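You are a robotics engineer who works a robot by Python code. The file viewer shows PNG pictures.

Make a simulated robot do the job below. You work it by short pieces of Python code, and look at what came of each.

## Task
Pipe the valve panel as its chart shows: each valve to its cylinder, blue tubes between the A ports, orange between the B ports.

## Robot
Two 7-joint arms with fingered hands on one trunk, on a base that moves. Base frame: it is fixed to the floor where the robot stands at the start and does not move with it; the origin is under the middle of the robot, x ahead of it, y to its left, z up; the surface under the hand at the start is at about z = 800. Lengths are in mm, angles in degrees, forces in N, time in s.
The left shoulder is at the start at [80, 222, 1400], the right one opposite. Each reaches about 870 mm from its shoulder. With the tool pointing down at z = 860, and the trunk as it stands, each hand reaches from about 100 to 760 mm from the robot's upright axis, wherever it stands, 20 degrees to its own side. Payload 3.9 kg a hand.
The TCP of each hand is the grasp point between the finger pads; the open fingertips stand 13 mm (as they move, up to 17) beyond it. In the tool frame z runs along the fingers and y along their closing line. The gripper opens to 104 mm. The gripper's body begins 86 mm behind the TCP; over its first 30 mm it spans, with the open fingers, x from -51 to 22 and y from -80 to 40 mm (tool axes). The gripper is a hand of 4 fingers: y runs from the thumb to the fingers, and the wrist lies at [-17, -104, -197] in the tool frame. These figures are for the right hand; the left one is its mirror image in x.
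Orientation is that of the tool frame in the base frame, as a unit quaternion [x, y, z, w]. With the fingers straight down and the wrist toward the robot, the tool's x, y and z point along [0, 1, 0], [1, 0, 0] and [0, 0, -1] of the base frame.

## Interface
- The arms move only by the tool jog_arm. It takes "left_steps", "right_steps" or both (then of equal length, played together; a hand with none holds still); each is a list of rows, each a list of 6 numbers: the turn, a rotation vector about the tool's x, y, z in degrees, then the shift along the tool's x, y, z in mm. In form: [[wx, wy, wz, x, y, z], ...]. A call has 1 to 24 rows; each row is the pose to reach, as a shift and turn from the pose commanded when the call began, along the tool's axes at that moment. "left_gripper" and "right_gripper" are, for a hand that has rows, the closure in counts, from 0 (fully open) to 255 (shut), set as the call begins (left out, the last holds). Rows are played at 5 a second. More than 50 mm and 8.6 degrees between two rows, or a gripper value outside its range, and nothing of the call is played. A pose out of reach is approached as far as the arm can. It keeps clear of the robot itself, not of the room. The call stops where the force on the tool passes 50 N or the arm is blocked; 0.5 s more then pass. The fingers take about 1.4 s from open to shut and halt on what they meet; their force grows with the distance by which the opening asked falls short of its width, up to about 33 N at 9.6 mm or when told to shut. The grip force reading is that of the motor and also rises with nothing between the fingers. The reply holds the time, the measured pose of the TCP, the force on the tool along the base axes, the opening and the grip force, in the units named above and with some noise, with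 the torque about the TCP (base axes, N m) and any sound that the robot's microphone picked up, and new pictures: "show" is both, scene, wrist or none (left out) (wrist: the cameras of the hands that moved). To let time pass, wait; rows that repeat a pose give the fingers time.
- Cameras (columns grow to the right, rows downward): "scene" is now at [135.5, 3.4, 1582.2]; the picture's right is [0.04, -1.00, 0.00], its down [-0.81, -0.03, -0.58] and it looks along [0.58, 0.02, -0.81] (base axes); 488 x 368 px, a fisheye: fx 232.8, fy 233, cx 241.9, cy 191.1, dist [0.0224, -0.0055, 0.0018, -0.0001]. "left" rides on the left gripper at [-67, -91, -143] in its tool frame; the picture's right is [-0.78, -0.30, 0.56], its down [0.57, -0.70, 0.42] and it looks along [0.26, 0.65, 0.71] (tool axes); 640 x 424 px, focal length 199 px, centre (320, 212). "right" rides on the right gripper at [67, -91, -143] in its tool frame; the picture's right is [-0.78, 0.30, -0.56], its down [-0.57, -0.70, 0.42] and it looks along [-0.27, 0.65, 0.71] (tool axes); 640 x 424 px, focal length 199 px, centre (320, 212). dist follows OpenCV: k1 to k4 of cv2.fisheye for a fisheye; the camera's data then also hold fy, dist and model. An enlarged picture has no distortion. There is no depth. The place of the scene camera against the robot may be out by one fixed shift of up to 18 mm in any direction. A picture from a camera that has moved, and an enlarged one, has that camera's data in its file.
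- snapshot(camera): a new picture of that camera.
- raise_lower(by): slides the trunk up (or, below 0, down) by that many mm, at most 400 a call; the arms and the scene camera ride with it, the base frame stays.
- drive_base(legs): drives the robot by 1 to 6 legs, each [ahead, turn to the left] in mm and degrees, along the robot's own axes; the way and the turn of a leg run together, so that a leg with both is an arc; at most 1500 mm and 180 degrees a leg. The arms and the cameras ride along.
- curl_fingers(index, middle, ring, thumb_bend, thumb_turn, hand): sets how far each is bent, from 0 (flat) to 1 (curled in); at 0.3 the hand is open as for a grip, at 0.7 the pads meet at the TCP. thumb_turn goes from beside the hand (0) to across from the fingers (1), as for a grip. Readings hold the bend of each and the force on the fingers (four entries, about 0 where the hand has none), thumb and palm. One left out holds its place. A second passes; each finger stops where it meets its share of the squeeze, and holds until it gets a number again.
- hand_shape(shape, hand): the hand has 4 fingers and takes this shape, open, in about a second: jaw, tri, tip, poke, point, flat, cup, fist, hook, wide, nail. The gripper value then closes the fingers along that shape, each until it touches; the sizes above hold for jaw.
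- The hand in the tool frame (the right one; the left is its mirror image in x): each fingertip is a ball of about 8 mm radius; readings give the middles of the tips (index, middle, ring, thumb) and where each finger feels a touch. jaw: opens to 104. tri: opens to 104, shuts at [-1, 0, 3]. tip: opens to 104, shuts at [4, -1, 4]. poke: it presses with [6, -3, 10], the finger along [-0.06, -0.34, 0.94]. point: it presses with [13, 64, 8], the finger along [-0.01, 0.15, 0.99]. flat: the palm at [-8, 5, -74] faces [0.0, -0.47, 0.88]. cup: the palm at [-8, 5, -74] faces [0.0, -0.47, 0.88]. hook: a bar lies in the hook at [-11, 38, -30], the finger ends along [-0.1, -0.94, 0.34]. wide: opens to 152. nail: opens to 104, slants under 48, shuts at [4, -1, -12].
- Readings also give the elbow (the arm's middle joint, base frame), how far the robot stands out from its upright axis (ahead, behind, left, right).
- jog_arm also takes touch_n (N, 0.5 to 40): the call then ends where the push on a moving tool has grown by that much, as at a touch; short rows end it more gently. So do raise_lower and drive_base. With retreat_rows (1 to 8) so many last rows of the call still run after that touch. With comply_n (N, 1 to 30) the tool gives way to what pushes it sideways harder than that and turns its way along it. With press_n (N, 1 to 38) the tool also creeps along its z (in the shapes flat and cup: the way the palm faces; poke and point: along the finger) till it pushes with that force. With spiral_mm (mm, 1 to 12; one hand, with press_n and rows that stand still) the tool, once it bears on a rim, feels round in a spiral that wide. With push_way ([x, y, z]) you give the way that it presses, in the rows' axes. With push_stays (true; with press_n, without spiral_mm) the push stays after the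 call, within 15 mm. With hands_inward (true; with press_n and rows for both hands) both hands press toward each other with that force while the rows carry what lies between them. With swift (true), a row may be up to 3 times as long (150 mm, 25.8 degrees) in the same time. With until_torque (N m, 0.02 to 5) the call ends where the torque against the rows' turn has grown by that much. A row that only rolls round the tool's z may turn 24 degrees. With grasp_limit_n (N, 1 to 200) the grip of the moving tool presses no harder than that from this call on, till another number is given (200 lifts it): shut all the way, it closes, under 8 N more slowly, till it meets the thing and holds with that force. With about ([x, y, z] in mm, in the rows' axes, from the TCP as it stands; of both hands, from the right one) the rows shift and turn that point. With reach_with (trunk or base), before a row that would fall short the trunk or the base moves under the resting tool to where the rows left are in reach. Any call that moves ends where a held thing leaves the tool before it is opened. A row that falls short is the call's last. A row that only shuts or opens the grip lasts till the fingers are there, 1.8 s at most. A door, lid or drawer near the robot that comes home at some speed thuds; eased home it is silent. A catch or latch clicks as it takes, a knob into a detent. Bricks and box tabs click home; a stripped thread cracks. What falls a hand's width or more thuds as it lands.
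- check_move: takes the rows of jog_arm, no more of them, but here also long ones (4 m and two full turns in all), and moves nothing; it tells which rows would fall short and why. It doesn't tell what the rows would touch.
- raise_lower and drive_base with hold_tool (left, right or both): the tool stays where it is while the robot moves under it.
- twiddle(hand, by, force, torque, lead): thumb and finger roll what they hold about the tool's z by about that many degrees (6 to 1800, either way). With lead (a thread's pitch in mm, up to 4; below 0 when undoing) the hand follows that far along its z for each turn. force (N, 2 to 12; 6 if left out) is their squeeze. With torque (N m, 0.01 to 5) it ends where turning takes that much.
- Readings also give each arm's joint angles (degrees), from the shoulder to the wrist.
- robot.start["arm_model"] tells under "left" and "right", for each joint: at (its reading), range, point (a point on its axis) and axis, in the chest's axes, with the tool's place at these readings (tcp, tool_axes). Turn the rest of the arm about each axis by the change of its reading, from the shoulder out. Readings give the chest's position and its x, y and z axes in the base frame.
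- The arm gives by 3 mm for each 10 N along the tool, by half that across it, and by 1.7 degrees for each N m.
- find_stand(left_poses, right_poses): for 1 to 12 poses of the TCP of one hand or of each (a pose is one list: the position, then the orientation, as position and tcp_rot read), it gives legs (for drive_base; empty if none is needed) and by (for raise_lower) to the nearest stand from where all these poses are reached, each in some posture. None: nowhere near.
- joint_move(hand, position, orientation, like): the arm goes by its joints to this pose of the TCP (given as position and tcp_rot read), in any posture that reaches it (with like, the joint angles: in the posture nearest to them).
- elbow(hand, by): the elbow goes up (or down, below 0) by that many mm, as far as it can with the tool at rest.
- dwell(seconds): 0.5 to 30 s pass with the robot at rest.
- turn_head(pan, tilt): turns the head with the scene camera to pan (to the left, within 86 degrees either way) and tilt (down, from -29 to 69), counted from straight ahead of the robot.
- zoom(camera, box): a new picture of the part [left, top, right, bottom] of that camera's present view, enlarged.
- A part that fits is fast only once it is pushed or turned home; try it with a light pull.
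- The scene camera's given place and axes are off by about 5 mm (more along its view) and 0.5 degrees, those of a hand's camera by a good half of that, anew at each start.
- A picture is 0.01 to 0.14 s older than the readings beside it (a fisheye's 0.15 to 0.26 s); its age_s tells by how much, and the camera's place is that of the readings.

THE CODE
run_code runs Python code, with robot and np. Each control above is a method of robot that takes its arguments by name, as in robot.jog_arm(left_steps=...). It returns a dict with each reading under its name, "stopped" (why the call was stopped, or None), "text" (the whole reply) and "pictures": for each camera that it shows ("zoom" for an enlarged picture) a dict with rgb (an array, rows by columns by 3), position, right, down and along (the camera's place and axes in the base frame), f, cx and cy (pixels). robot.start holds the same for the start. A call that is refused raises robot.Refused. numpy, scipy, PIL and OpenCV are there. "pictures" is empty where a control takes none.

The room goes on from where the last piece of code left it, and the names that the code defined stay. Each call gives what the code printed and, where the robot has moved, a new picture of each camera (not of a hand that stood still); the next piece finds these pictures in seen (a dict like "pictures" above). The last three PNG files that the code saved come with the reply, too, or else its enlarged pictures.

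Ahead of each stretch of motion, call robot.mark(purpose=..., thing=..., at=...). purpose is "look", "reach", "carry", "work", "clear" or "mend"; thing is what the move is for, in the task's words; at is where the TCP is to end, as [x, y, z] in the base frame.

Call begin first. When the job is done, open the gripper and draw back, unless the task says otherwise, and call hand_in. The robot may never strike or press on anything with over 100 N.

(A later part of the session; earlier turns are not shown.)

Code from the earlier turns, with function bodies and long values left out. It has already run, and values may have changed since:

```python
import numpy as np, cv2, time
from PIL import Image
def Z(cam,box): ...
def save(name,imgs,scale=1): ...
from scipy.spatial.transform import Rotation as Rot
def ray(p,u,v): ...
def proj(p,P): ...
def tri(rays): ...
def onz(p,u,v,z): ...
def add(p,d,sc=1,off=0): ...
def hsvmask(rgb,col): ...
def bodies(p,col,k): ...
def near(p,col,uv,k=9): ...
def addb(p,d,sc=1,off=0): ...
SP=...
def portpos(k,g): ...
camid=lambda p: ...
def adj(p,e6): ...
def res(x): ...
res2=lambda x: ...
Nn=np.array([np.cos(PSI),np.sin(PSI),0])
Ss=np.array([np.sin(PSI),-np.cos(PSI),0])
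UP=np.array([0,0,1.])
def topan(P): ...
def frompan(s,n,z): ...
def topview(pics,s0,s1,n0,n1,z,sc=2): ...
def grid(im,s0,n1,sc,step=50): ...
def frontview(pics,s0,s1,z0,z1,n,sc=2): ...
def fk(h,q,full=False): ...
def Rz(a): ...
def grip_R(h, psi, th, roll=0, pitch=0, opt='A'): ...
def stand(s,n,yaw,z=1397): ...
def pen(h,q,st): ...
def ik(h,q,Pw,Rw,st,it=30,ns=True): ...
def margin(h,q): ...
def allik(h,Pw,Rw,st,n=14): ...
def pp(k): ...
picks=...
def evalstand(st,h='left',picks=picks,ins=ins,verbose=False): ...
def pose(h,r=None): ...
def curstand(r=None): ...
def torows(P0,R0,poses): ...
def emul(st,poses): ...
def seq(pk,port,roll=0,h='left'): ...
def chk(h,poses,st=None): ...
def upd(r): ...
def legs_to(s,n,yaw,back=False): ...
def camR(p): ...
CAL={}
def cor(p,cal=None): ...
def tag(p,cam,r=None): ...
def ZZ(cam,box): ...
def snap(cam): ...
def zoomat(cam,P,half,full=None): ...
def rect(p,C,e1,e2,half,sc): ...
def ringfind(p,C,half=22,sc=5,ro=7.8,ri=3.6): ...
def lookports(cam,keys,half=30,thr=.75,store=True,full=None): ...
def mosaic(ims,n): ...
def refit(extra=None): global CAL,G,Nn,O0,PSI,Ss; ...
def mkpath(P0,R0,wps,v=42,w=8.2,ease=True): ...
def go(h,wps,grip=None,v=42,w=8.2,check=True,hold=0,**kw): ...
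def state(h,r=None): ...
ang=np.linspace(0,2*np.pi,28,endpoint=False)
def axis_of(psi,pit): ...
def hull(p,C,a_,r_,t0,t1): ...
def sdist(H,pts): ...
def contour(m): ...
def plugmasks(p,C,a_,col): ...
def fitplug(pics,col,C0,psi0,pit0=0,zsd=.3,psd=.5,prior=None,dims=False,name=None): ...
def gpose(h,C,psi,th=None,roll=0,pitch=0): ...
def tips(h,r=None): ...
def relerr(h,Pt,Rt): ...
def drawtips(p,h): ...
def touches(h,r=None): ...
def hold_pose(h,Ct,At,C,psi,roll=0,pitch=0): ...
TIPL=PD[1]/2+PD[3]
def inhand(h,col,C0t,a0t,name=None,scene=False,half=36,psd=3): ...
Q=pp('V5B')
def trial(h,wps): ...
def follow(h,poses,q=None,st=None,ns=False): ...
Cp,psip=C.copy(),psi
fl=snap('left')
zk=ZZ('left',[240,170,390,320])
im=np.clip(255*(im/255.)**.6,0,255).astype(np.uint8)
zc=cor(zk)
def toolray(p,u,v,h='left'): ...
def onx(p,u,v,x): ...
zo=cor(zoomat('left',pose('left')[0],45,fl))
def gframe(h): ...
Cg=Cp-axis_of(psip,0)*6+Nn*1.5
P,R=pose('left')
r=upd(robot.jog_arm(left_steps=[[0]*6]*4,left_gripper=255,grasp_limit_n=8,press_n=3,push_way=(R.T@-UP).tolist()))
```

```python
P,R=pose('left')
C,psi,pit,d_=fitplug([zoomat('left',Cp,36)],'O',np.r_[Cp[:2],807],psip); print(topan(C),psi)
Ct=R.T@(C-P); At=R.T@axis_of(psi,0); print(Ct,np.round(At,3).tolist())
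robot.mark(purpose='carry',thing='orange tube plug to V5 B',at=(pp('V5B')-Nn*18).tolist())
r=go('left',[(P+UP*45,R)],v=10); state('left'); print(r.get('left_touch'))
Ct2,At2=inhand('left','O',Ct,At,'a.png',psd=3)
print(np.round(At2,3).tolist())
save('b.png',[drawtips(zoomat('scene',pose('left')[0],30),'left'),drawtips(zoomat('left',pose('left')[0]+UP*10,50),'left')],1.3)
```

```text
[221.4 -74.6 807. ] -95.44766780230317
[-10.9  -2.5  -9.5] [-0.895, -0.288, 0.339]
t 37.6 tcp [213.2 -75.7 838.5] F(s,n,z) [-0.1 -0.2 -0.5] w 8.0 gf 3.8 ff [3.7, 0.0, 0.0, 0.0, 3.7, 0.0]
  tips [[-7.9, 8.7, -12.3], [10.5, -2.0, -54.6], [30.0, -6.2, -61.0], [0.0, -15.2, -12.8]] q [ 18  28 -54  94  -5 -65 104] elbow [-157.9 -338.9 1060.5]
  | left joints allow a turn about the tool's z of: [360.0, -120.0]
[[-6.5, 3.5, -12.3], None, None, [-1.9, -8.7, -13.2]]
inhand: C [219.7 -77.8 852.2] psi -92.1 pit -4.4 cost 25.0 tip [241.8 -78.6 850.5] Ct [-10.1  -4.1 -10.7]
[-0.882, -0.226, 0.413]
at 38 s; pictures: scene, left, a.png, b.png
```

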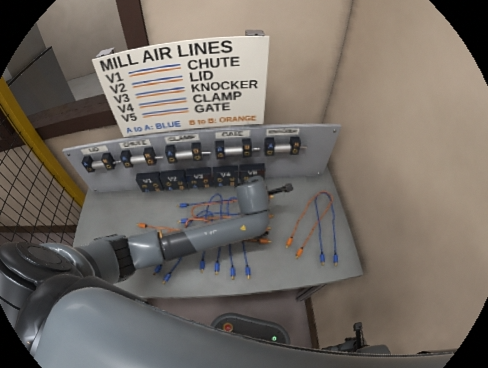

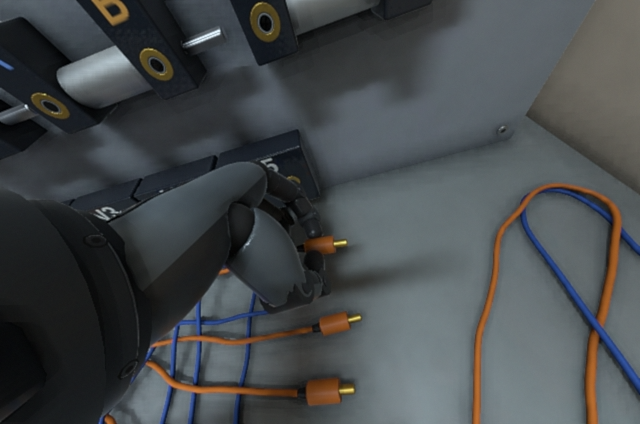

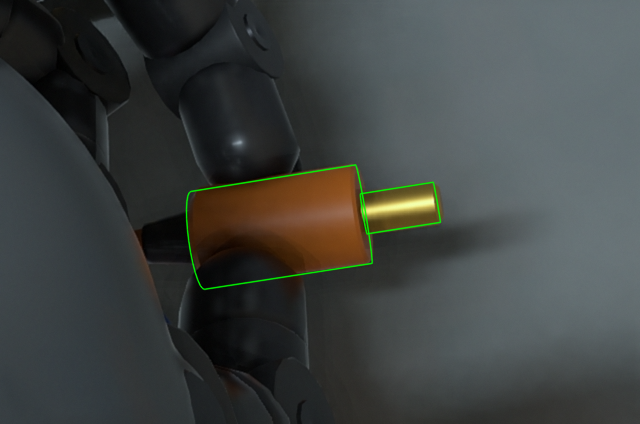

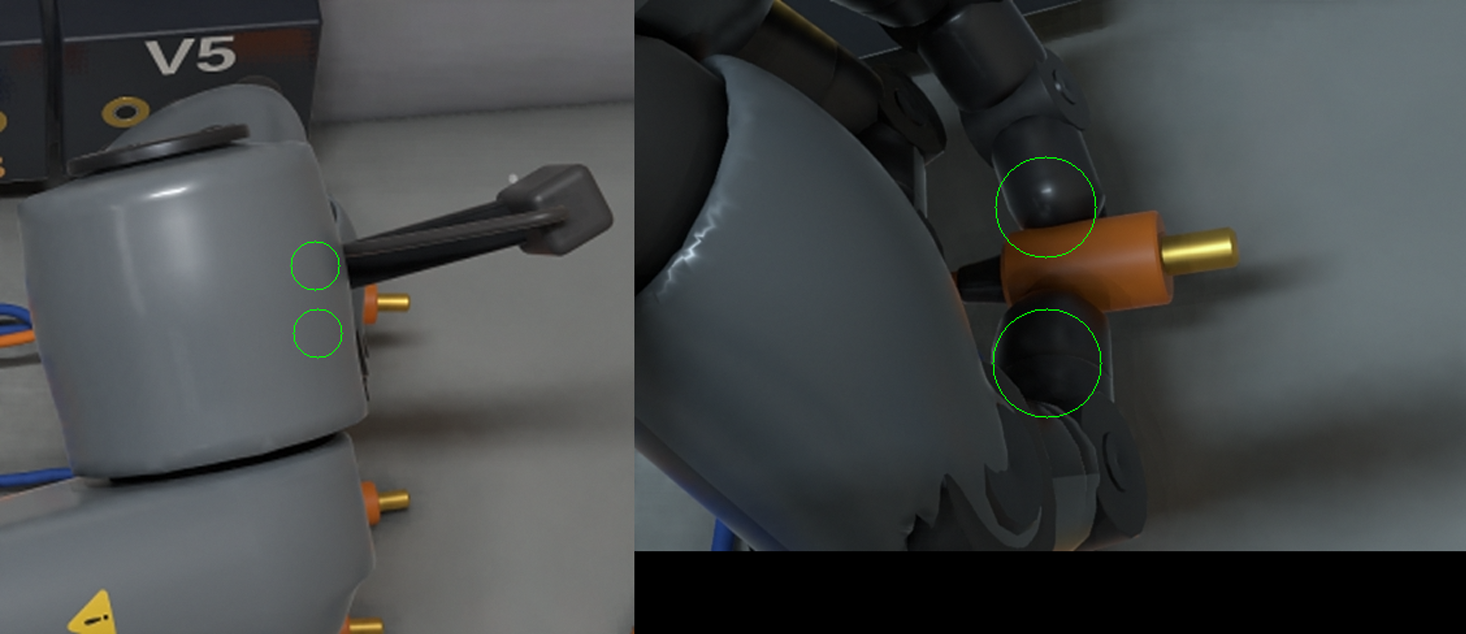

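```python
zs=cor(zoomat('scene',pose('left')[0]+UP*170,30)); P,R=pose('left'); im=zs['rgb'].copy()
for pt,rr in (((-67,-91,-143),2),((-69.5,-97.5,-150),15)):
    W=P+R@np.array(pt,float); u,v=proj(zs,W); cv2.circle(im,(int(u),int(v)),int(rr*zs['f']/((W-zs['position'])@zs['along'])),(0,255,0),1)
save('a.png',[im],1.5)
def boxes():
    B={'board':(-460,460,30,40,800,1050),'chart':(-210,210,38,60,1050,1330),'valves':(-224,224,0,30,822,899),'table':(-495,495,-372,60,700,800),'wall':(515,600,-2000,500,0,2000)}
    for k in SP:
        if k[0]!='V':
            s=topan(pp(k))[0]; B[k]=(s-14,s+14,0,30,958,1011)
            if k[2]=='A': B[k+'bar']=(s,s+80,2,30,970,1000); B[k+'rod']=(s+80,s+128,12,20,981,989)
    return B
def handpts(h):
    pts={'cam':((-69.5,-97.5,-150),15),'brk':((-45,-92,-150),11),'wrist':((17,-104,-197),58),'flange':((17,-75,-157),45),'palm':((10,-20,-105),30),'thb':((-5,-45,-80),22),'thip':((0,-38,-16),12),'ixmcp':((-12,38,-68),13),'ixpip':((-12,42,-32),10),'ring':((34,33,-32),10),'rmcp':((38,35,-72),13)}
    sg=np.array([1 if h=='left' else -1,1,1]); return {k:(np.array(p)*sg,r_) for k,(p,r_) in pts.items()}
def clear(h,P,R,n=3,skip=('table',)):
    out=[]; B=boxes()
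    for k,(p,r_) in handpts(h).items():
        w=topan(P+R@p)
        for b,bx in B.items():
            if b in skip: continue
            lo,hi=np.array(bx[::2]),np.array(bx[1::2]); d_=np.maximum(lo-w,w-hi)
            out.append((round(float((np.linalg.norm(np.maximum(d_,0)) if d_.max()>0 else d_.max())-r_),1),k,b))
    return sorted(out)[:n]
Ctm=(Ct+Ct2)/2; Atm=At+At2; Atm/=np.linalg.norm(Atm)
for roll in (-10,-23,-35,-45):
    print(roll,clear('left',*hold_pose('left',Ctm,Atm,Q-Nn*12,0,roll)))
def seq2(h,pk,port,roll=None,ex=0,ccw=None):
    s,n,psi=pk; roll=(-23 if h=='left' else 23) if roll is None else roll
    if h=='left' and psi>60: psi-=360
    if h=='right' and psi<-60: psi+=360
    Pp=frompan(s,n,808); Pi=pp(port)-Nn*18
    out=[gpose(h,Pp+UP*60,psi),gpose(h,Pp,psi)]
    Pa=Pi-Nn*45; Pa0=Pp+UP*60
    for t in (.33,.67,1): out.append(gpose(h,Pa0+(Pa-Pa0)*t,psi*(1-t)+ex*t,roll=roll*t))
    out.append(gpose(h,Pi,ex,roll=roll)); return out
picks['O3b']=(217,-129,-88); picks['O4a']=(200,-173,-92); picks['B4a']=(90,-304,180); picks['B1b']=(-107,-311,150)
jobs=[('O3a','V5B'),('O3b','GAB'),('O4b','V4B'),('O4a','CLB'),('B4b','V5A'),('B4a','GAA'),('B3a','V4A'),('B3a','CLA'),('O5a','V3B'),('B5b','V2A'),('B5b','LIA'),('O5a','KNB')]
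for st_ in ((94,-624,-35,1310),(94,-624,-50,1310),(94,-624,-50,1380),(130,-650,-45,1350),(130,-650,-60,1350),(150,-690,-50,1320)):
    print(st_,[(pk,po,c_[28:100]) for pk,po in jobs for c_ in [chk('left',seq2('left',picks[pk],po,ex=5),stand(*st_))] if c_!='ok'])
```

```text
-10 [(1.4, 'cam', 'KNA'), (2.9, 'cam', 'board'), (6.1, 'brk', 'KNA')]
-23 [(2.9, 'cam', 'board'), (5.3, 'thip', 'valves'), (5.8, 'brk', 'KNA')]
-35 [(2.9, 'cam', 'board'), (3.4, 'thip', 'valves'), (5.0, 'cam', 'GAB')]
-45 [(-2.1, 'cam', 'GAB'), (2.2, 'brk', 'GAB'), (2.7, 'thip', 'valves')]
(94, -624, -35, 1310) [('O3b', 'GAB', "row 5, 6 (row 5: the arm would meet the robot's body; short by 19.0 mm a"), ('B4a', 'GAA', "row 5 (row 5: the arm would meet the robot's body; short by 8.0 mm and 6"), ('O5a', 'KNB', "row 5 (row 5: the arm would meet the robot's body; short by 15.0 mm and ")]
(94, -624, -50, 1310) [('O3b', 'GAB', "row 5, 6 (row 5: the arm would meet the robot's body; short by 13.0 mm a"), ('B4a', 'GAA', 'row 5, 6 (row 5: joint 6, 7 at its end (1 is at the shoulder); short by '), ('B3a', 'V4A', "row 4, 5, 6 (row 4: the arm would meet the robot's body; short by 68.0 m"), ('B3a', 'CLA', "row 4, 5, 6 (row 4: the arm would meet the robot's body; short by 70.0 m"), ('O5a', 'KNB', "row 5, 6 (row 5: the arm would meet the robot's body; short by 18.0 mm a")]
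(94, -624, -50, 1380) []
(130, -650, -45, 1350) []
(130, -650, -60, 1350) [('B4a', 'GAA', "row 4, 5, 6 (row 4: the arm would meet the robot's body; short by 88.0 m"), ('B3a', 'V4A', "row 4, 5, 6 (row 4: the arm would meet the robot's body; short by 58.0 m"), ('B3a', 'CLA', "row 4, 5, 6 (row 4: the arm would meet the robot's body; short by 59.0 m")]
(150, -690, -50, 1320) [('B3a', 'V4A', 'row 3, 4 (row 3: joint 1, 7 at its end (1 is at the shoulder); short by '), ('B3a', 'CLA', 'row 4, 5, 6 (row 4: joint 2, 5 at its end (1 is at the shoulder); short ')]
at 38 s; pictures: scene, a.png
```

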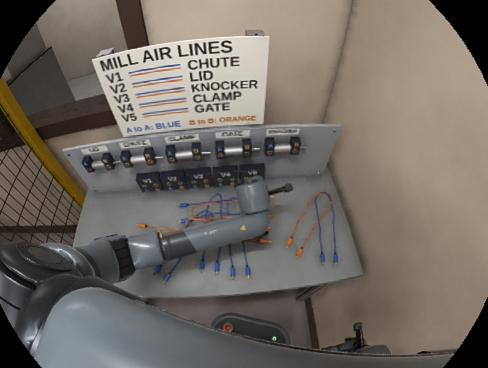

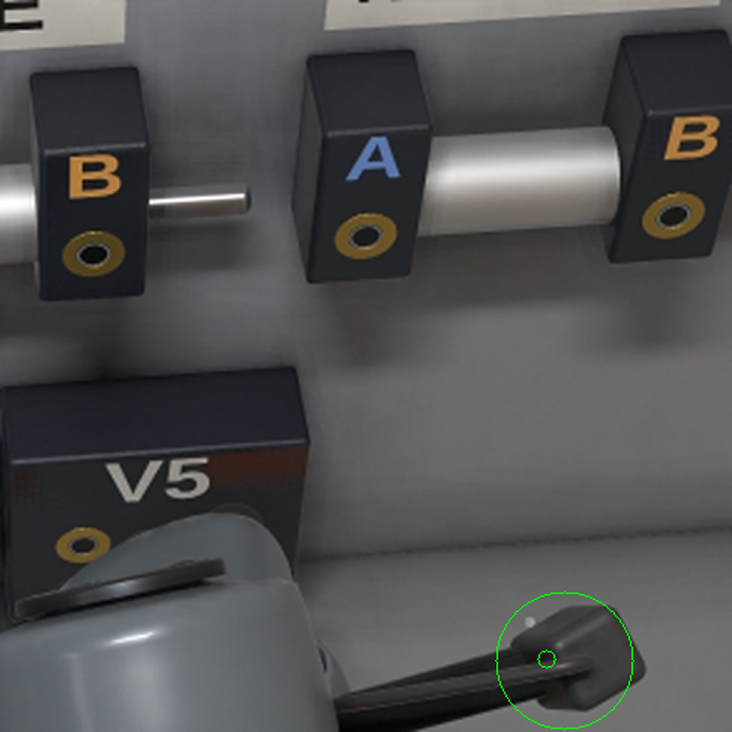

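```python
for st_ in ((94,-624,-35,1380),(94,-624,-42,1380),(94,-624,-42,1410),(94,-624,-48,1400)):
    for ex in (5,12):
        print(st_,ex,[(pk,po,c_[28:75]) for pk,po in jobs for c_ in [chk('left',seq2('left',picks[pk],po,ex=ex),stand(*st_))] if c_!='ok'])
```

```text
(94, -624, -35, 1380) 5 []
(94, -624, -35, 1380) 12 [('O5a', 'KNB', "row 5 (row 5: the arm would meet the robot's bo")]
(94, -624, -42, 1380) 5 []
(94, -624, -42, 1380) 12 []
(94, -624, -42, 1410) 5 []
(94, -624, -42, 1410) 12 [('O5a', 'KNB', "row 5 (row 5: the arm would meet the robot's bo")]
(94, -624, -48, 1400) 5 []
(94, -624, -48, 1400) 12 []
at 38 s; pictures: scene
```

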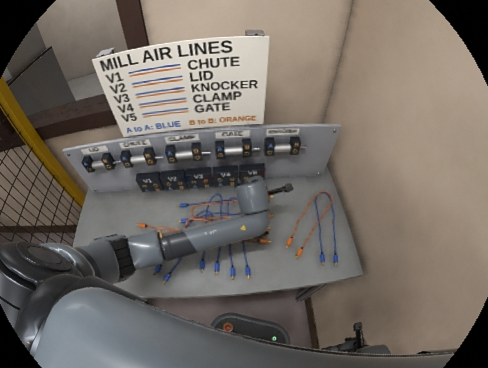

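```python
r=upd(robot.raise_lower(by=70,hold_tool='left')); state('left'); print(r.get('left_touch'))
if not r['stopped']:
    r=upd(robot.drive_base(legs=[[0,-22]],hold_tool='left')); state('left'); print(r.get('left_touch'),r['robot x, y, heading'])
Ct2,At2=inhand('left','O',Ctm,Atm,'a.png',psd=3); print(np.round(At2,3).tolist())
```

```text
t 39.3 tcp [212.9 -75.8 838.2] F(s,n,z) [-0.5  0.4 -0.5] w 8.0 gf 4.0 ff [3.7, 0.1, 0.0, 0.0, 3.7, 0.1]
  tips [[-7.9, 8.7, -12.3], [10.5, -2.0, -54.6], [30.0, -6.2, -61.0], [0.0, -15.2, -12.8]] q [ 19  24 -58  80 -10 -54 110] elbow [-142.3 -345.4 1126. ]
[[-5.9, 3.9, -11.8], None, None, [-2.7, -8.2, -13.2]]
t 43.5 tcp [216.  -76.4 837.6] F(s,n,z) [-0.1 -1.3 -0.5] w 8.0 gf 3.5 ff [3.7, 0.0, 0.0, 0.0, 3.7, 0.0]
  tips [[-7.9, 8.7, -12.3], [10.5, -2.0, -54.6], [30.0, -6.2, -61.0], [0.0, -15.2, -12.8]] q [ -2  42 -45  95 -13 -56 122] elbow [-151.6 -292.1 1149.4]
[[-5.7, 3.7, -11.7], None, None, [-1.8, -9.0, -12.7]] [196.0, -114.6, -20.7]
inhand: C [221.8 -78.9 850.1] psi -92.1 pit -6.1 cost 23.1 tip [243.9 -79.7 847.7] Ct [-9.1 -4.2 -9.8]
[-0.872, -0.22, 0.438]
at 44 s; pictures: scene, right, a.png
```

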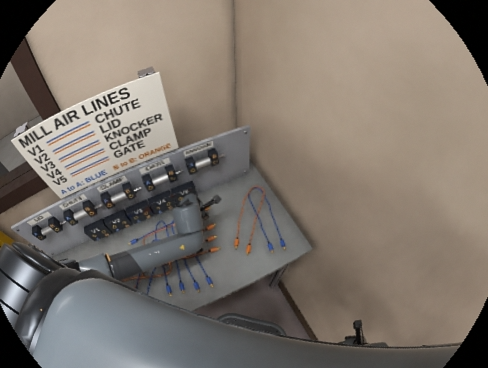

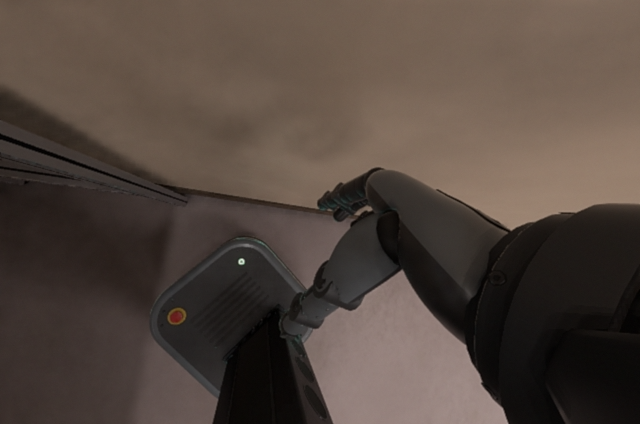

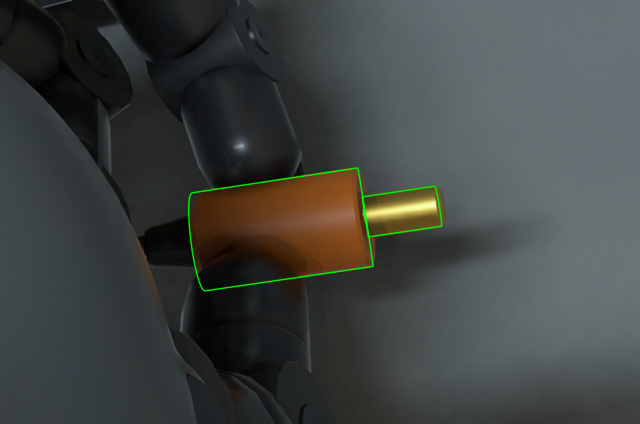

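```python
def pathclear(h,wps,skip=('table',)):
    return min(clear(h,P,R,1,skip)[0] for P,R in mkpath(*pose(h),wps))
r=upd(robot.turn_head(pan=36,tilt=58))
Ct,At=(Ctm+Ct2)/2,(Atm+At2)/np.linalg.norm(Atm+At2); ROLL=-23
wps=[hold_pose('left',Ct,At,frompan(212,-62,856),-45,ROLL*.5),hold_pose('left',Ct,At,Q-Nn*(TIPL+8),0,ROLL,1)]
print(pathclear('left',wps))
r=go('left',wps); state('left'); print(r.get('left_touch'))
Ct2,At2=inhand('left','O',Ct,At,'a.png',psd=3); print(np.round(At2,3).tolist())
o,ims=lookports('left',['V5A','V5B','V4B'],36); print({k:topan(v)-topan(pp(k)) for k,v in o.items()})
save('b.png',[zoomat('scene',Q+UP*80,50),zoomat('left',Q,60)],1.3)
```

```text
(12.0, 'cam', 'KNA')
t 48.2 tcp [203.4 -35.  843.5] F(s,n,z) [-0.1  0.6 -0.2] w 7.6 gf 3.7 ff [3.5, 0.0, 0.1, 0.0, 3.6, 0.1]
  tips [[-8.4, 9.4, -11.3], [11.3, -3.2, -53.2], [30.0, -6.2, -61.0], [0.0, -15.2, -12.8]] q [  7   8 -13  79  -8 -90 172] elbow [  -7.4 -351.7 1097.9]
  | left joints allow a turn about the tool's z of: [270.0, -30.0]
[[-5.7, 3.5, -11.4], None, None, [-1.2, -8.5, -13.7]]
inhand: C [201.1 -29.2 855.8] psi -4.2 pit 0.0 cost 26.3 tip [202.8  -7.1 855.8] Ct [-9.5 -4.9 -8.6]
[-0.845, -0.298, 0.445]
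{}
at 49 s; pictures: scene, left, a.png, b.png
```

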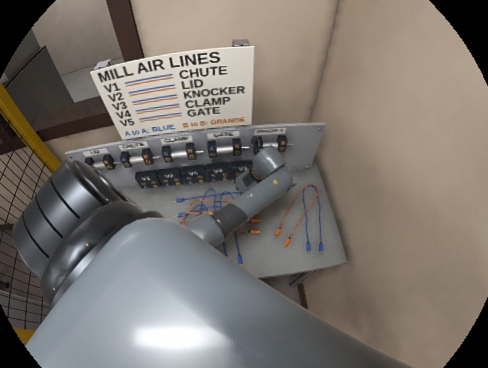

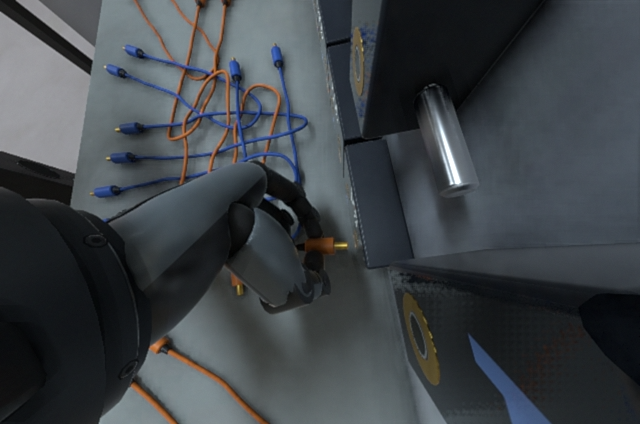

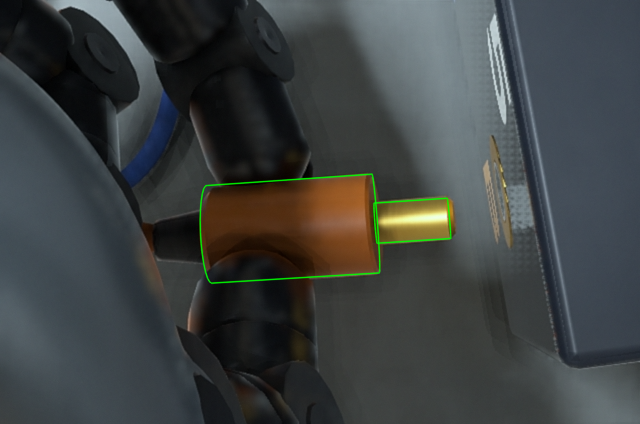

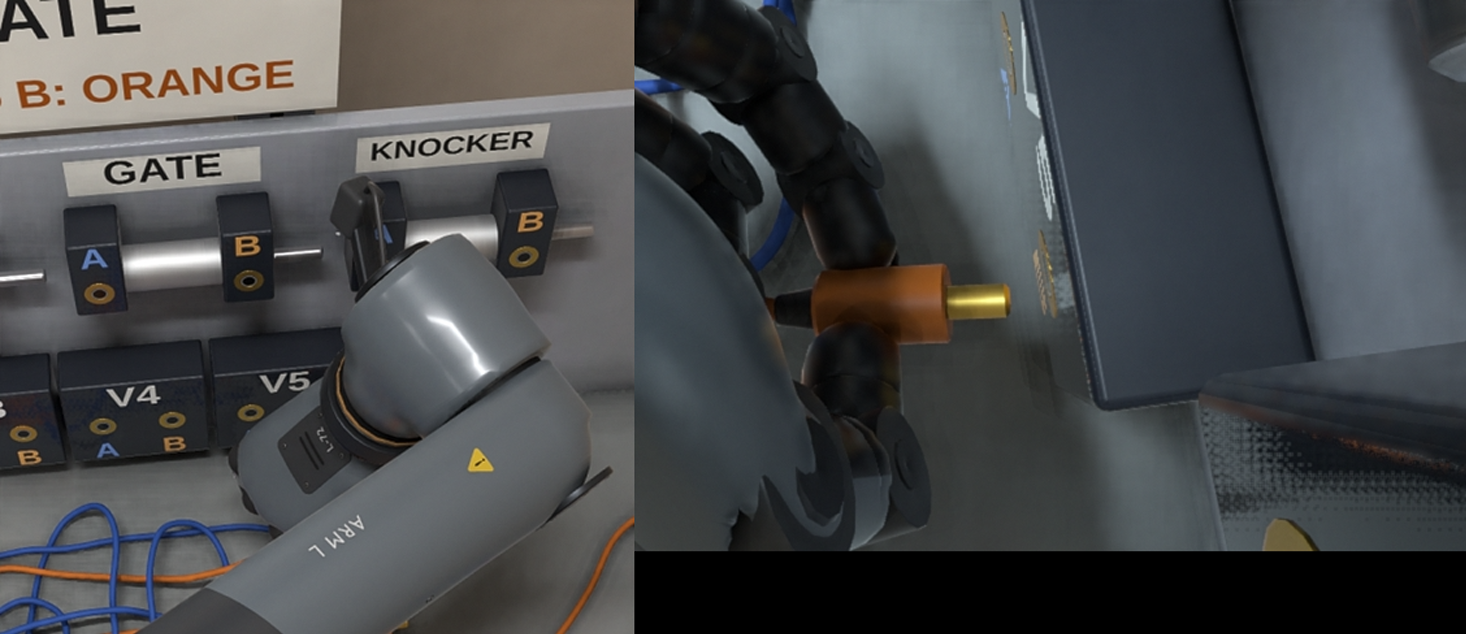

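```python
def overlay(p,k,extra=()):
    p=cor(p); im=p['rgb'].copy(); Q=pp(k)
    def ln(pts,c_,cl=False): cv2.polylines(im,[np.round(proj(p,np.array(pts))*16).astype(np.int32)],cl,c_,1,cv2.LINE_AA,4)
    ln([Q+8*(np.cos(t)*Ss+np.sin(t)*UP) for t in ang],(0,255,0),True); ln([Q,Q-Nn*45],(0,255,255))
    s=topan(Q)[0]
    if k[0]=='V':
        c_=SP[k]*90; ln([frompan(c_-43,0,899),frompan(c_+43,0,899),frompan(c_+43,30,899),frompan(c_-43,30,899)],(255,0,255),True)
    else: ln([frompan(s-14,0,1011),frompan(s+14,0,1011),frompan(s+14,30,1011),frompan(s-14,30,1011)],(255,0,255),True)
    return im
save('a.png',[overlay(zoomat('left',Q,70),'V5B')],2)
print(topan(cor(snap('left'))['position']))
```

```text
[ 211.3  -13.3 1022.9]
at 53 s; pictures: a.png
```

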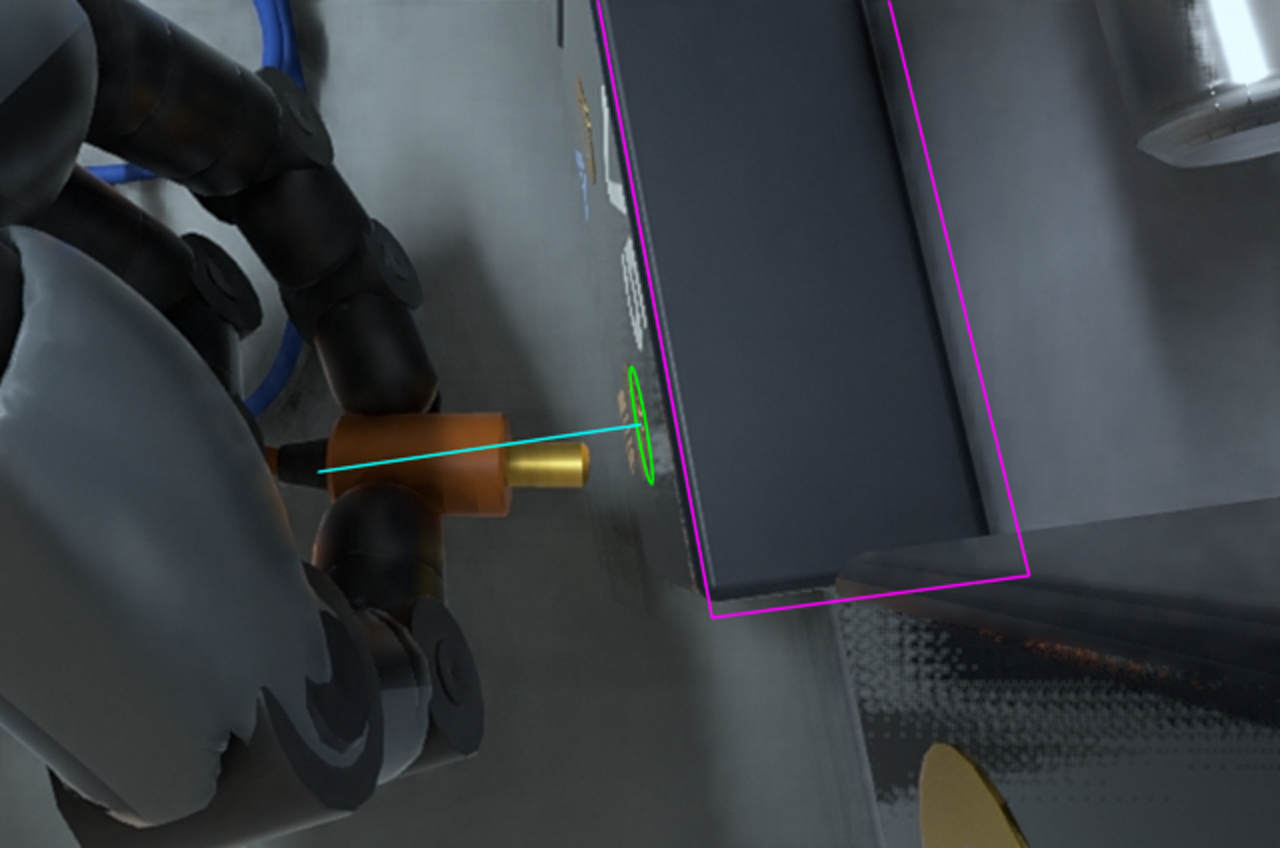

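```python
t0=time.time()
Ct,At=inhand('left','O',Ct2,At2,psd=1); print(time.time()-t0)
r=go('left',[hold_pose('left',Ct,At,Q-Nn*(TIPL+4),0,ROLL,0)],grip=255,grasp_limit_n=20,w=4,v=8); state('left'); print(r.get('left_touch'))
Ct2,At2=inhand('left','O',Ct,At,'a.png',psd=2); print(np.round(At2,3).tolist())
save('b.png',[overlay(zoomat('left',Q,50),'V5B')],1.5)
```

```text
inhand: C [202.  -30.6 855. ] psi -9.6 pit -0.6 cost 25.3 tip [205.6  -8.7 854.7] Ct [-7.8 -5.  -8.3]
5.372939825057983
t 55.4 tcp [204.  -31.6 842.5] F(s,n,z) [ 0.1  0.5 -0.8] w 6.4 gf 8.7 ff [8.5, 0.1, 0.1, 0.0, 8.6, 0.0]
  tips [[-8.1, 8.1, -10.4], [11.4, -1.8, -57.2], [30.3, -4.9, -64.2], [-0.2, -14.7, -14.7]] q [ 10  -3   0  73 -20 -89 172] elbow [  40.  -373.4 1101.1]
  | left joints allow a turn about the tool's z of: [270.0, -10.0]
[[-5.6, 2.9, -12.3], None, None, [-2.8, -9.2, -12.2]]
inhand: C [202.2 -26.5 853.5] psi 0.2 pit -1.0 cost 24.0 tip [202.1  -4.3 853.1] Ct [-8.2 -5.4 -7.3]
[-0.797, -0.355, 0.488]
at 56 s; pictures: scene, left, a.png, b.png
```

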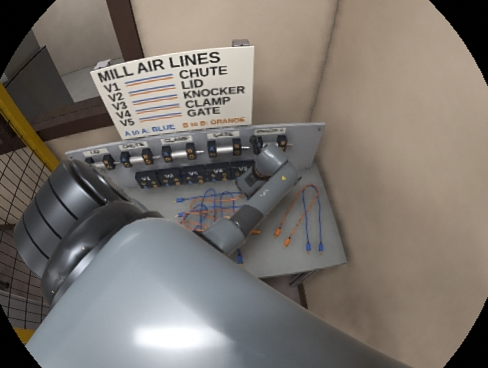

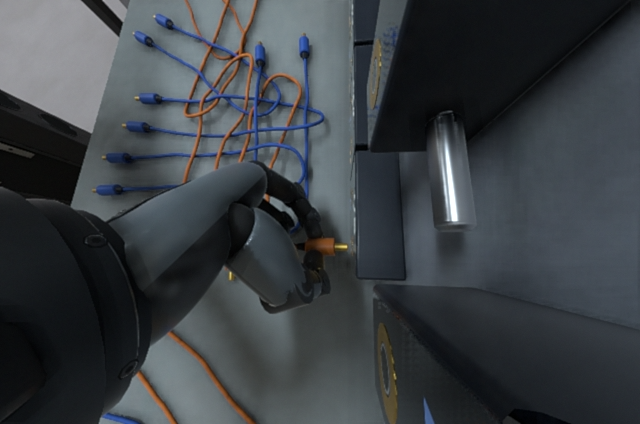

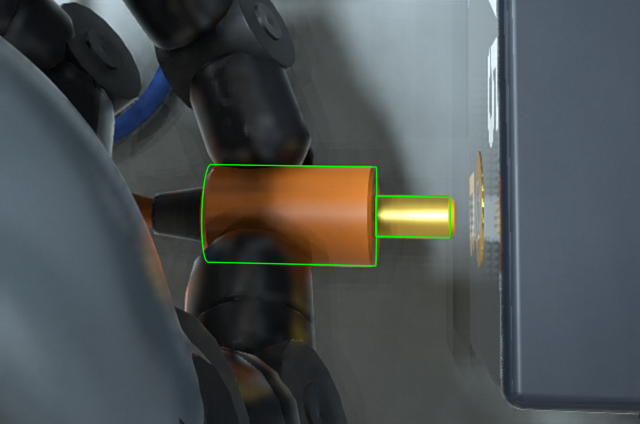

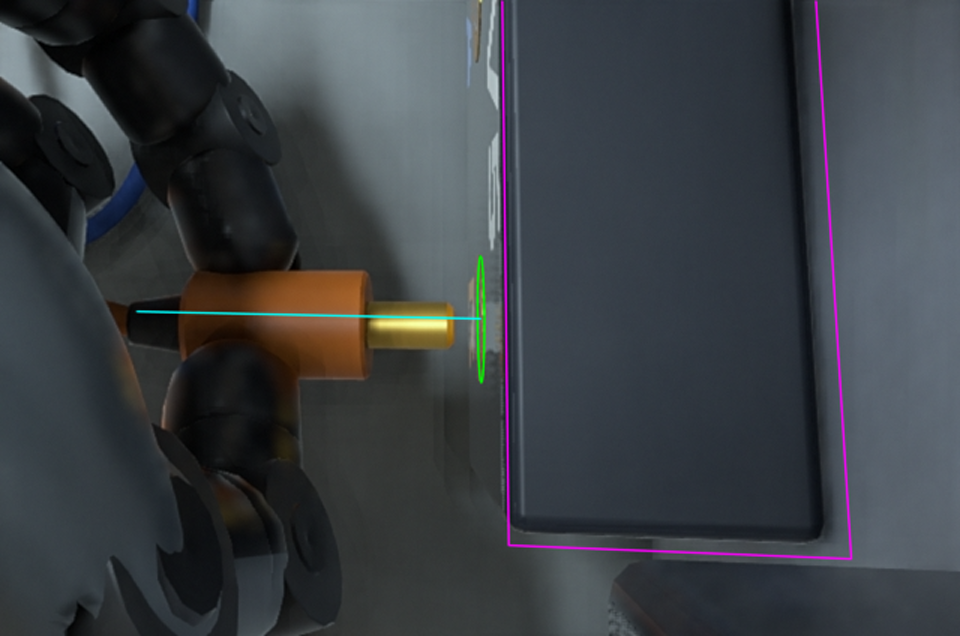

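```python
P,R=pose('left'); T=touches('left'); print(T)
dz=topan(Q)[2]-(T[0][2]+T[3][2])/2+0.5; print(dz)
r=go('left',[(P-Ss*1.0+UP*np.clip(dz,-2,2)+Nn*2,R)],check=False)
P,R=pose('left'); Pin=P.copy()
r=upd(robot.jog_arm(left_steps=[[0]*6]*3,press_n=10,spiral_mm=4,push_way=(R.T@Nn).tolist())); state('left'); print(r.get('left_touch'),topan(pose('left')[0])-topan(Pin))
save('b.png',[overlay(zoomat('left',Q,50),'V5B')],1.5)
```

```text
[[195.5, -34.0, 853.1], None, None, [206.8, -31.8, 857.8]]
0.37699288356066063
t 73.7 tcp [201.2 -18.6 842.9] F(s,n,z) [-3.1 -7.7 -1. ] w 5.3 gf 19.6 ff [21.4, 0.0, 0.0, 0.1, 18.7, 0.1]
  tips [[-8.4, 6.5, -12.9], [11.4, -1.8, -57.2], [29.3, -4.2, -64.8], [2.8, -12.7, -13.8]] q [ 12  -3   2  70 -23 -86 173] elbow [  50.3 -371.5 1105.8]
  | left joints allow a turn about the tool's z of: [270.0, -10.0]
  | the left tool went since the first touch: [4.9, 2.4, -0.5]
[[-6.4, 3.1, -13.0], None, None, [-0.3, -7.5, -14.3]] [-1.1 10.3  0.5]
at 74 s; pictures: scene, left, b.png
```

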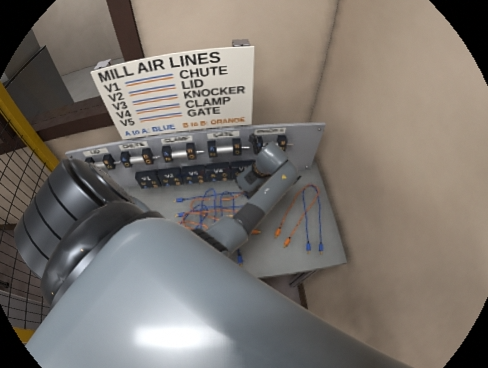

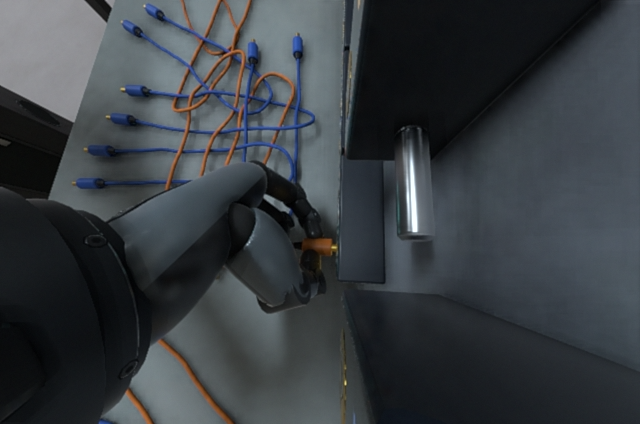

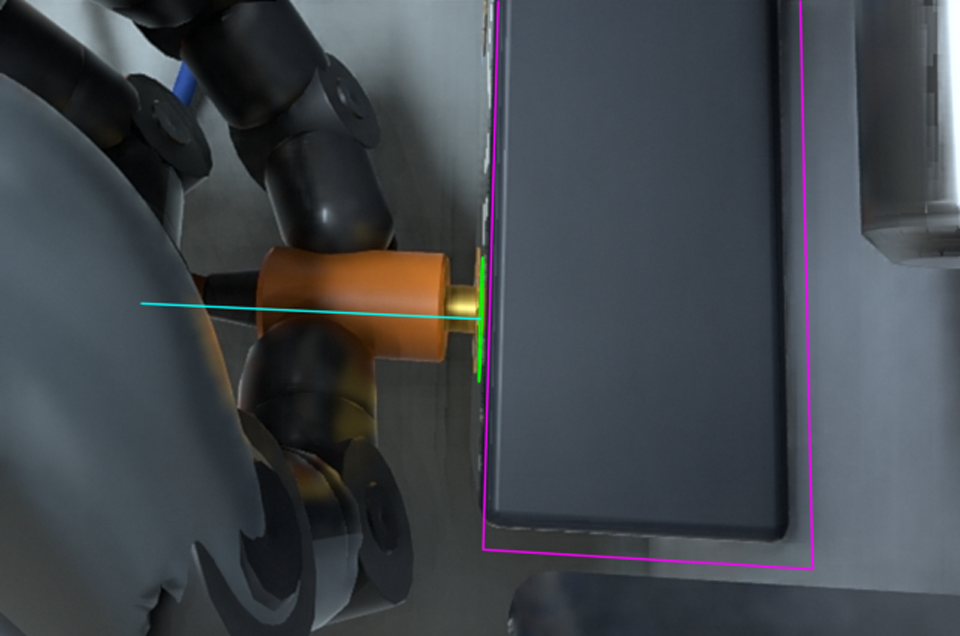

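```python
P,R=pose('left'); print(clear('left',P,R))
rows=[np.r_[0,0,0,R.T@(Nn*d_-Ss*0.4)].tolist() for d_ in (1.5,3,4.5,6,7.5)]
r=upd(robot.jog_arm(left_steps=rows,touch_n=16)); state('left'); print(r.get('left_touch'),topan(pose('left')[0])-topan(P))
save('b.png',[overlay(zoomat('left',Q,50),'V5B')],1.5)
```

```text
[(1.5, 'thip', 'valves'), (11.6, 'cam', 'KNA'), (19.3, 'brk', 'KNA')]
t 74.9 tcp [201.1 -12.8 842.4] F(s,n,z) [ -2.1 -12.2  -0.3] w 5.2 gf 20.0 ff [21.9, 0.0, 0.0, 0.1, 19.7, 0.1]
  tips [[-8.4, 6.5, -12.9], [11.4, -1.8, -57.2], [29.3, -4.2, -64.8], [3.0, -11.9, -15.9]] q [ 13  -3   2  70 -23 -86 173] elbow [  51.2 -366.1 1105. ]
  | left joints allow a turn about the tool's z of: [270.0, -10.0]
  | heard: snap
[[-6.2, 1.9, -12.1], None, None, [0.9, -7.0, -14.1]] [-0.1  5.7 -0.5]
at 75 s; pictures: scene, left, b.png
```

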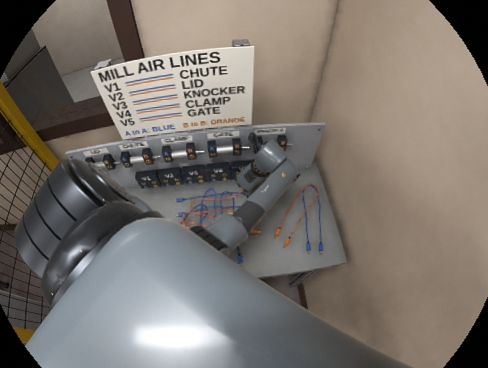

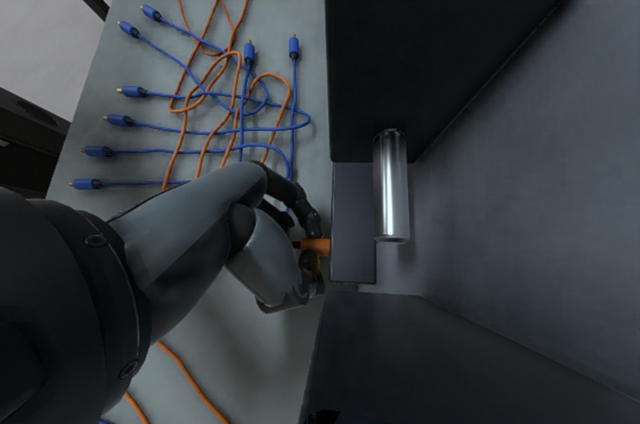

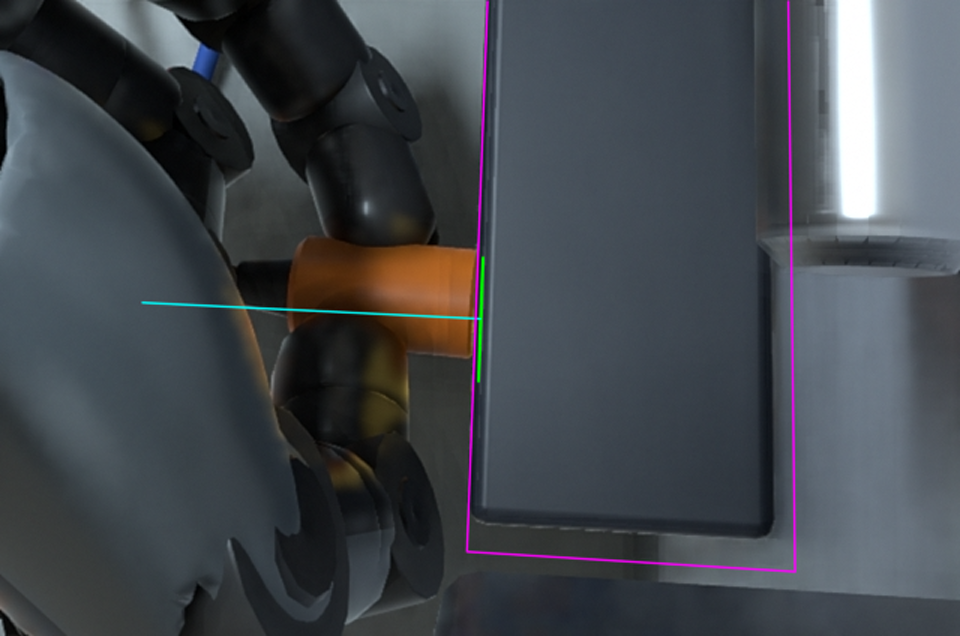

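```python
TH=22; ROLLS={'left':-32,'right':32}; OPEN=196
def gframe(h):
    sg=1 if h=='left' else -1
    y=np.array([-7*sg,24,0.8]); y/=np.linalg.norm(y); x=np.cross(y,[0,0,1.]); x/=np.linalg.norm(x)
    return np.c_[x,y,np.cross(x,y)],np.array([-4.3*sg,-2,-12.5])
def play(h,path,grip=None,check=True,**kw):
    if check:
        k=int(np.ceil(len(path)/24)); c_=chk(h,path[::-1][::k][::-1])
        if c_!='ok': print('CHECK:',c_); raise RuntimeError('not in reach')
    k=int(np.ceil(len(path)/24)); m=int(np.ceil(len(path)/k))
    for i in range(0,len(path),m):
        P0,R0=pose(h); a_={h+'_steps':torows(P0,R0,path[i:i+m])}
        if grip is not None: a_[h+'_gripper']=int(grip)
        r=upd(robot.jog_arm(**a_,**kw))
        if r['stopped']: break
    return r
def release(h,wps,port,dry=False):
    P,R=pose(h); zt=R[:,2]
    robot.mark(purpose='clear',thing='plug in '+port,at=wps[-1][0].tolist())
    P1=P-Nn*2; path=[(P,R),(P1,R)]+mkpath(P1,R,[(P1-zt*18-Nn*5,R),(P1-zt*38-Nn*35,R)]+wps)
    print('clear',min(clear(h,p,R_,1)[0] for p,R_ in path[3:]),len(path))
    if dry: k=int(np.ceil(len(path)/24)); return chk(h,path[::-1][::k][::-1])
    return play(h,path,grip=OPEN)
def heapview(name='a.png',s0=-420,s1=480,n0=-400,n1=40,sc=1.7,z=806):
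    fs=cor(snap('scene')); cs_=np.array([frompan(s,n,z) for s in np.arange(s0+60,s1,135) for n in np.arange(n0+70,n1,150)])
    tl=[]
    for u,v in proj(fs,cs_):
        u=np.clip(u,36,452); v=np.clip(v,36,332); tl.append(cor(ZZ('scene',[u-36,v-36,u+36,v+36])))
    Image.fromarray(grid(topview(tl,s0,s1,n0,n1,z,sc),s0,n1,sc)).save(name)
C0=frompan(193,-215,807)
r=release('left',[gpose('left',C0+UP*75+Nn*15,-100)],'V5 B'); state('left')
heapview()
```

```text
clear (52.9, 'thip', 'valves') 18
t 80.9 tcp [ 196.1 -192.5  868.7] F(s,n,z) [ 0.4 -0.1  0.1] w 24.8 gf 0.0 ff [0.1, 0.1, 0.0, 0.0, 0.0, 0.1]
  tips [[-8.9, 18.9, -11.5], [11.1, -3.8, -45.8], [30.8, -6.9, -54.4], [-1.3, -21.2, -12.9]] q [-21  38 -41 113 -26 -58 115] elbow [-203.  -379.6 1155.3]
  | left joints allow a turn about the tool's z of: [340.0, -100.0]
at 81 s; pictures: scene, left, a.png
```

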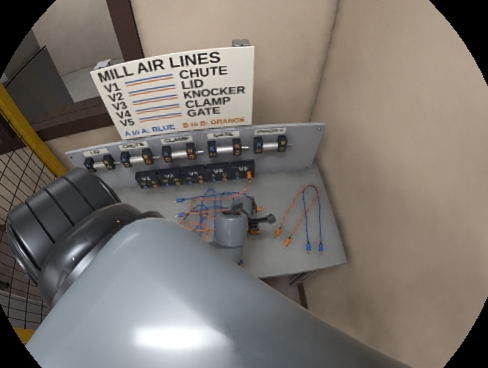

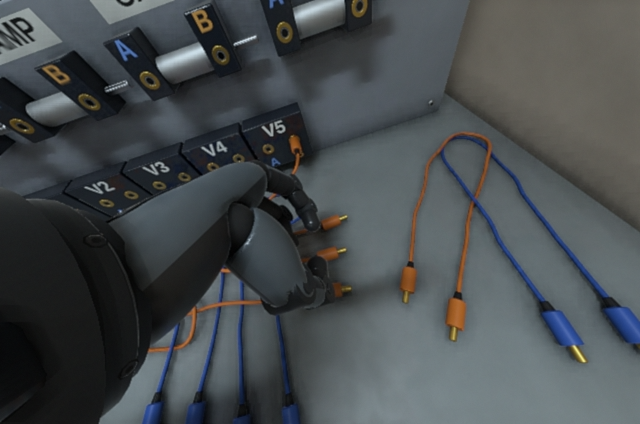

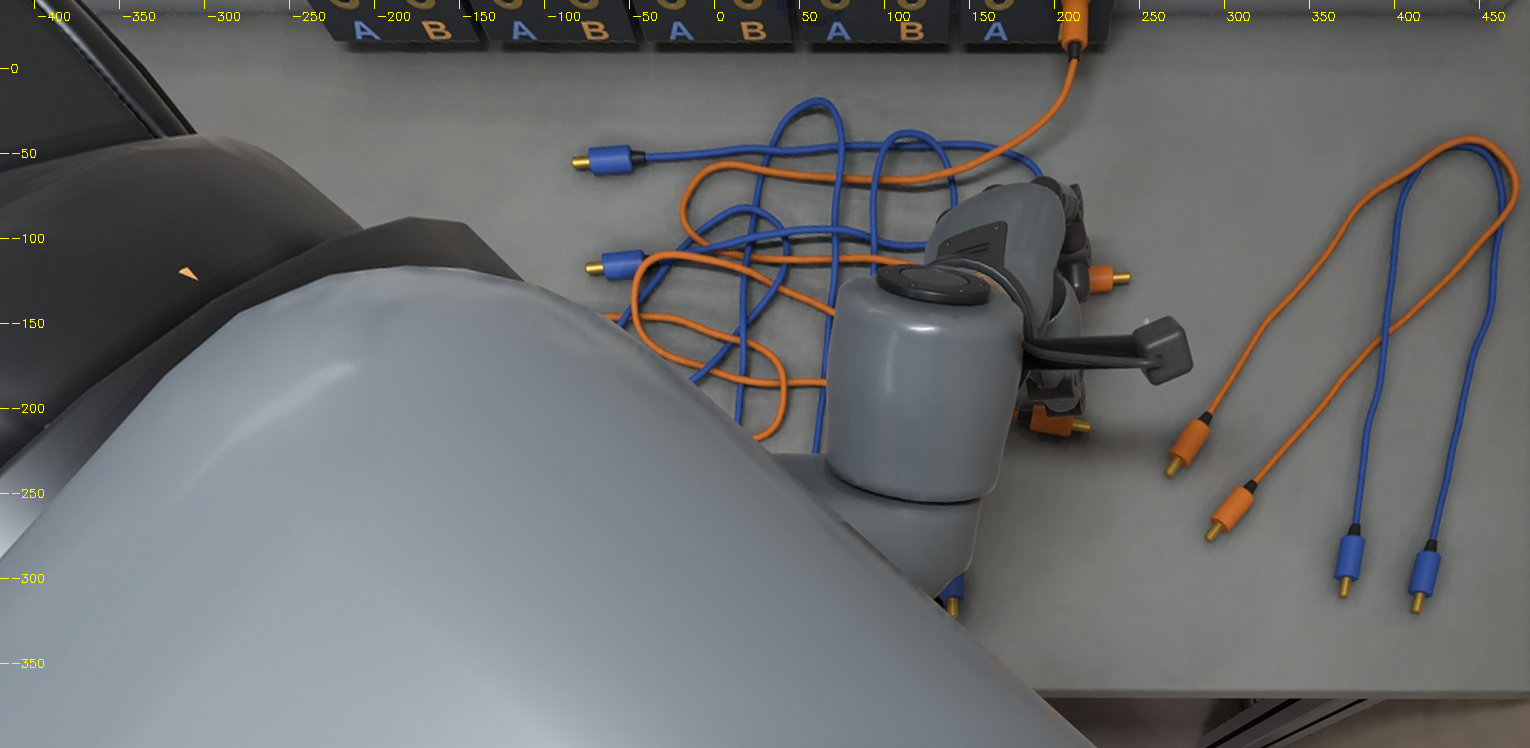

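```python
USED=['V5B']
free=lambda: [k for k in SP if k not in USED]
o,ims=lookports('scene',['V1A','V2B','V4A','V5A','LIA','CHB','CLA','GAA','KNB'],30); print({k:(topan(v)-topan(pp(k))).round(1).tolist() for k,v in o.items()})
o,ims=lookports('left',['V2A','V3A','V5A','CLB','GAA','GAB','KNA','KNB'],36); print({k:(topan(v)-topan(pp(k))).round(1).tolist() for k,v in o.items()})
def cor(p,cal=None):
    cal=cal or CAL; e=cal[p['cam']]; Rc=camR(p); q=dict(p)
    q['position']=p['position']+Rc@e[:3]
    if p['cam']=='scene': q['position']=q['position']+cal['shift']
    R2=Rc@Rot.from_rotvec(e[3:]).as_matrix(); q['right'],q['down'],q['along']=R2.T
    return q
refit()
o,ims=lookports('scene',['V1A','V5A','LIA','KNB'],30,store=False); print({k:(topan(v)-topan(pp(k))).round(1).tolist() for k,v in o.items()})
C,psi,pit,cst=fitplug([zoomat('scene',C0,30)],'O',C0,-100,name='a.png'); print(topan(C),psi,cst)
```

```text
{'V1A': [9.0, 0.0, 7.8], 'V2B': [7.2, -0.0, 7.8], 'V4A': [6.0, 0.0, 7.2], 'V5A': [5.2, -0.0, 7.0], 'LIA': [11.0, -0.0, 6.8], 'CHB': [8.2, -0.0, 6.2], 'CLA': [7.4, 0.0, 6.4], 'GAA': [5.8, -0.0, 6.0], 'KNB': [3.8, -0.0, 5.6]}
{'V2A': [0.6, 0.0, -1.2], 'V3A': [0.8, -0.0, -0.8], 'V5A': [1.2, 0.0, -0.8], 'CLB': [0.8, -0.0, -0.8], 'GAA': [0.8, -0.0, -0.6], 'GAB': [1.0, 0.0, -0.4], 'KNA': [1.0, 0.0, -0.4], 'KNB': [1.0, 0.0, -0.8]}
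G [744.3 203.4   0.4 855.1 975.5  90.   21.  150.   40.  -29.9  -0.2] 21.6 sd [1.  0.6 1.2] rms 0.63
{'scene': ([-1.9, -0.1, 2.0], [-0.16, 0.07, 0.33]), 'left': ([2.4, 0.6, 0.5], [-0.09, 0.14, -0.1]), 'right': ([1.5, -0.8, -2.7], [0.46, 0.27, 0.06]), 'shift': ([1.6, 15.3, -10.3], [])}
{'V1A': [1.0, 0.0, 0.8], 'V5A': [0.8, -0.0, 0.2], 'LIA': [1.2, 0.0, 0.8], 'KNB': [0.6, -0.0, 0.2]}
[ 194.5 -212.5  807. ] -100.65860924292132 20.922678880965584
at 81 s; pictures: a.png
```

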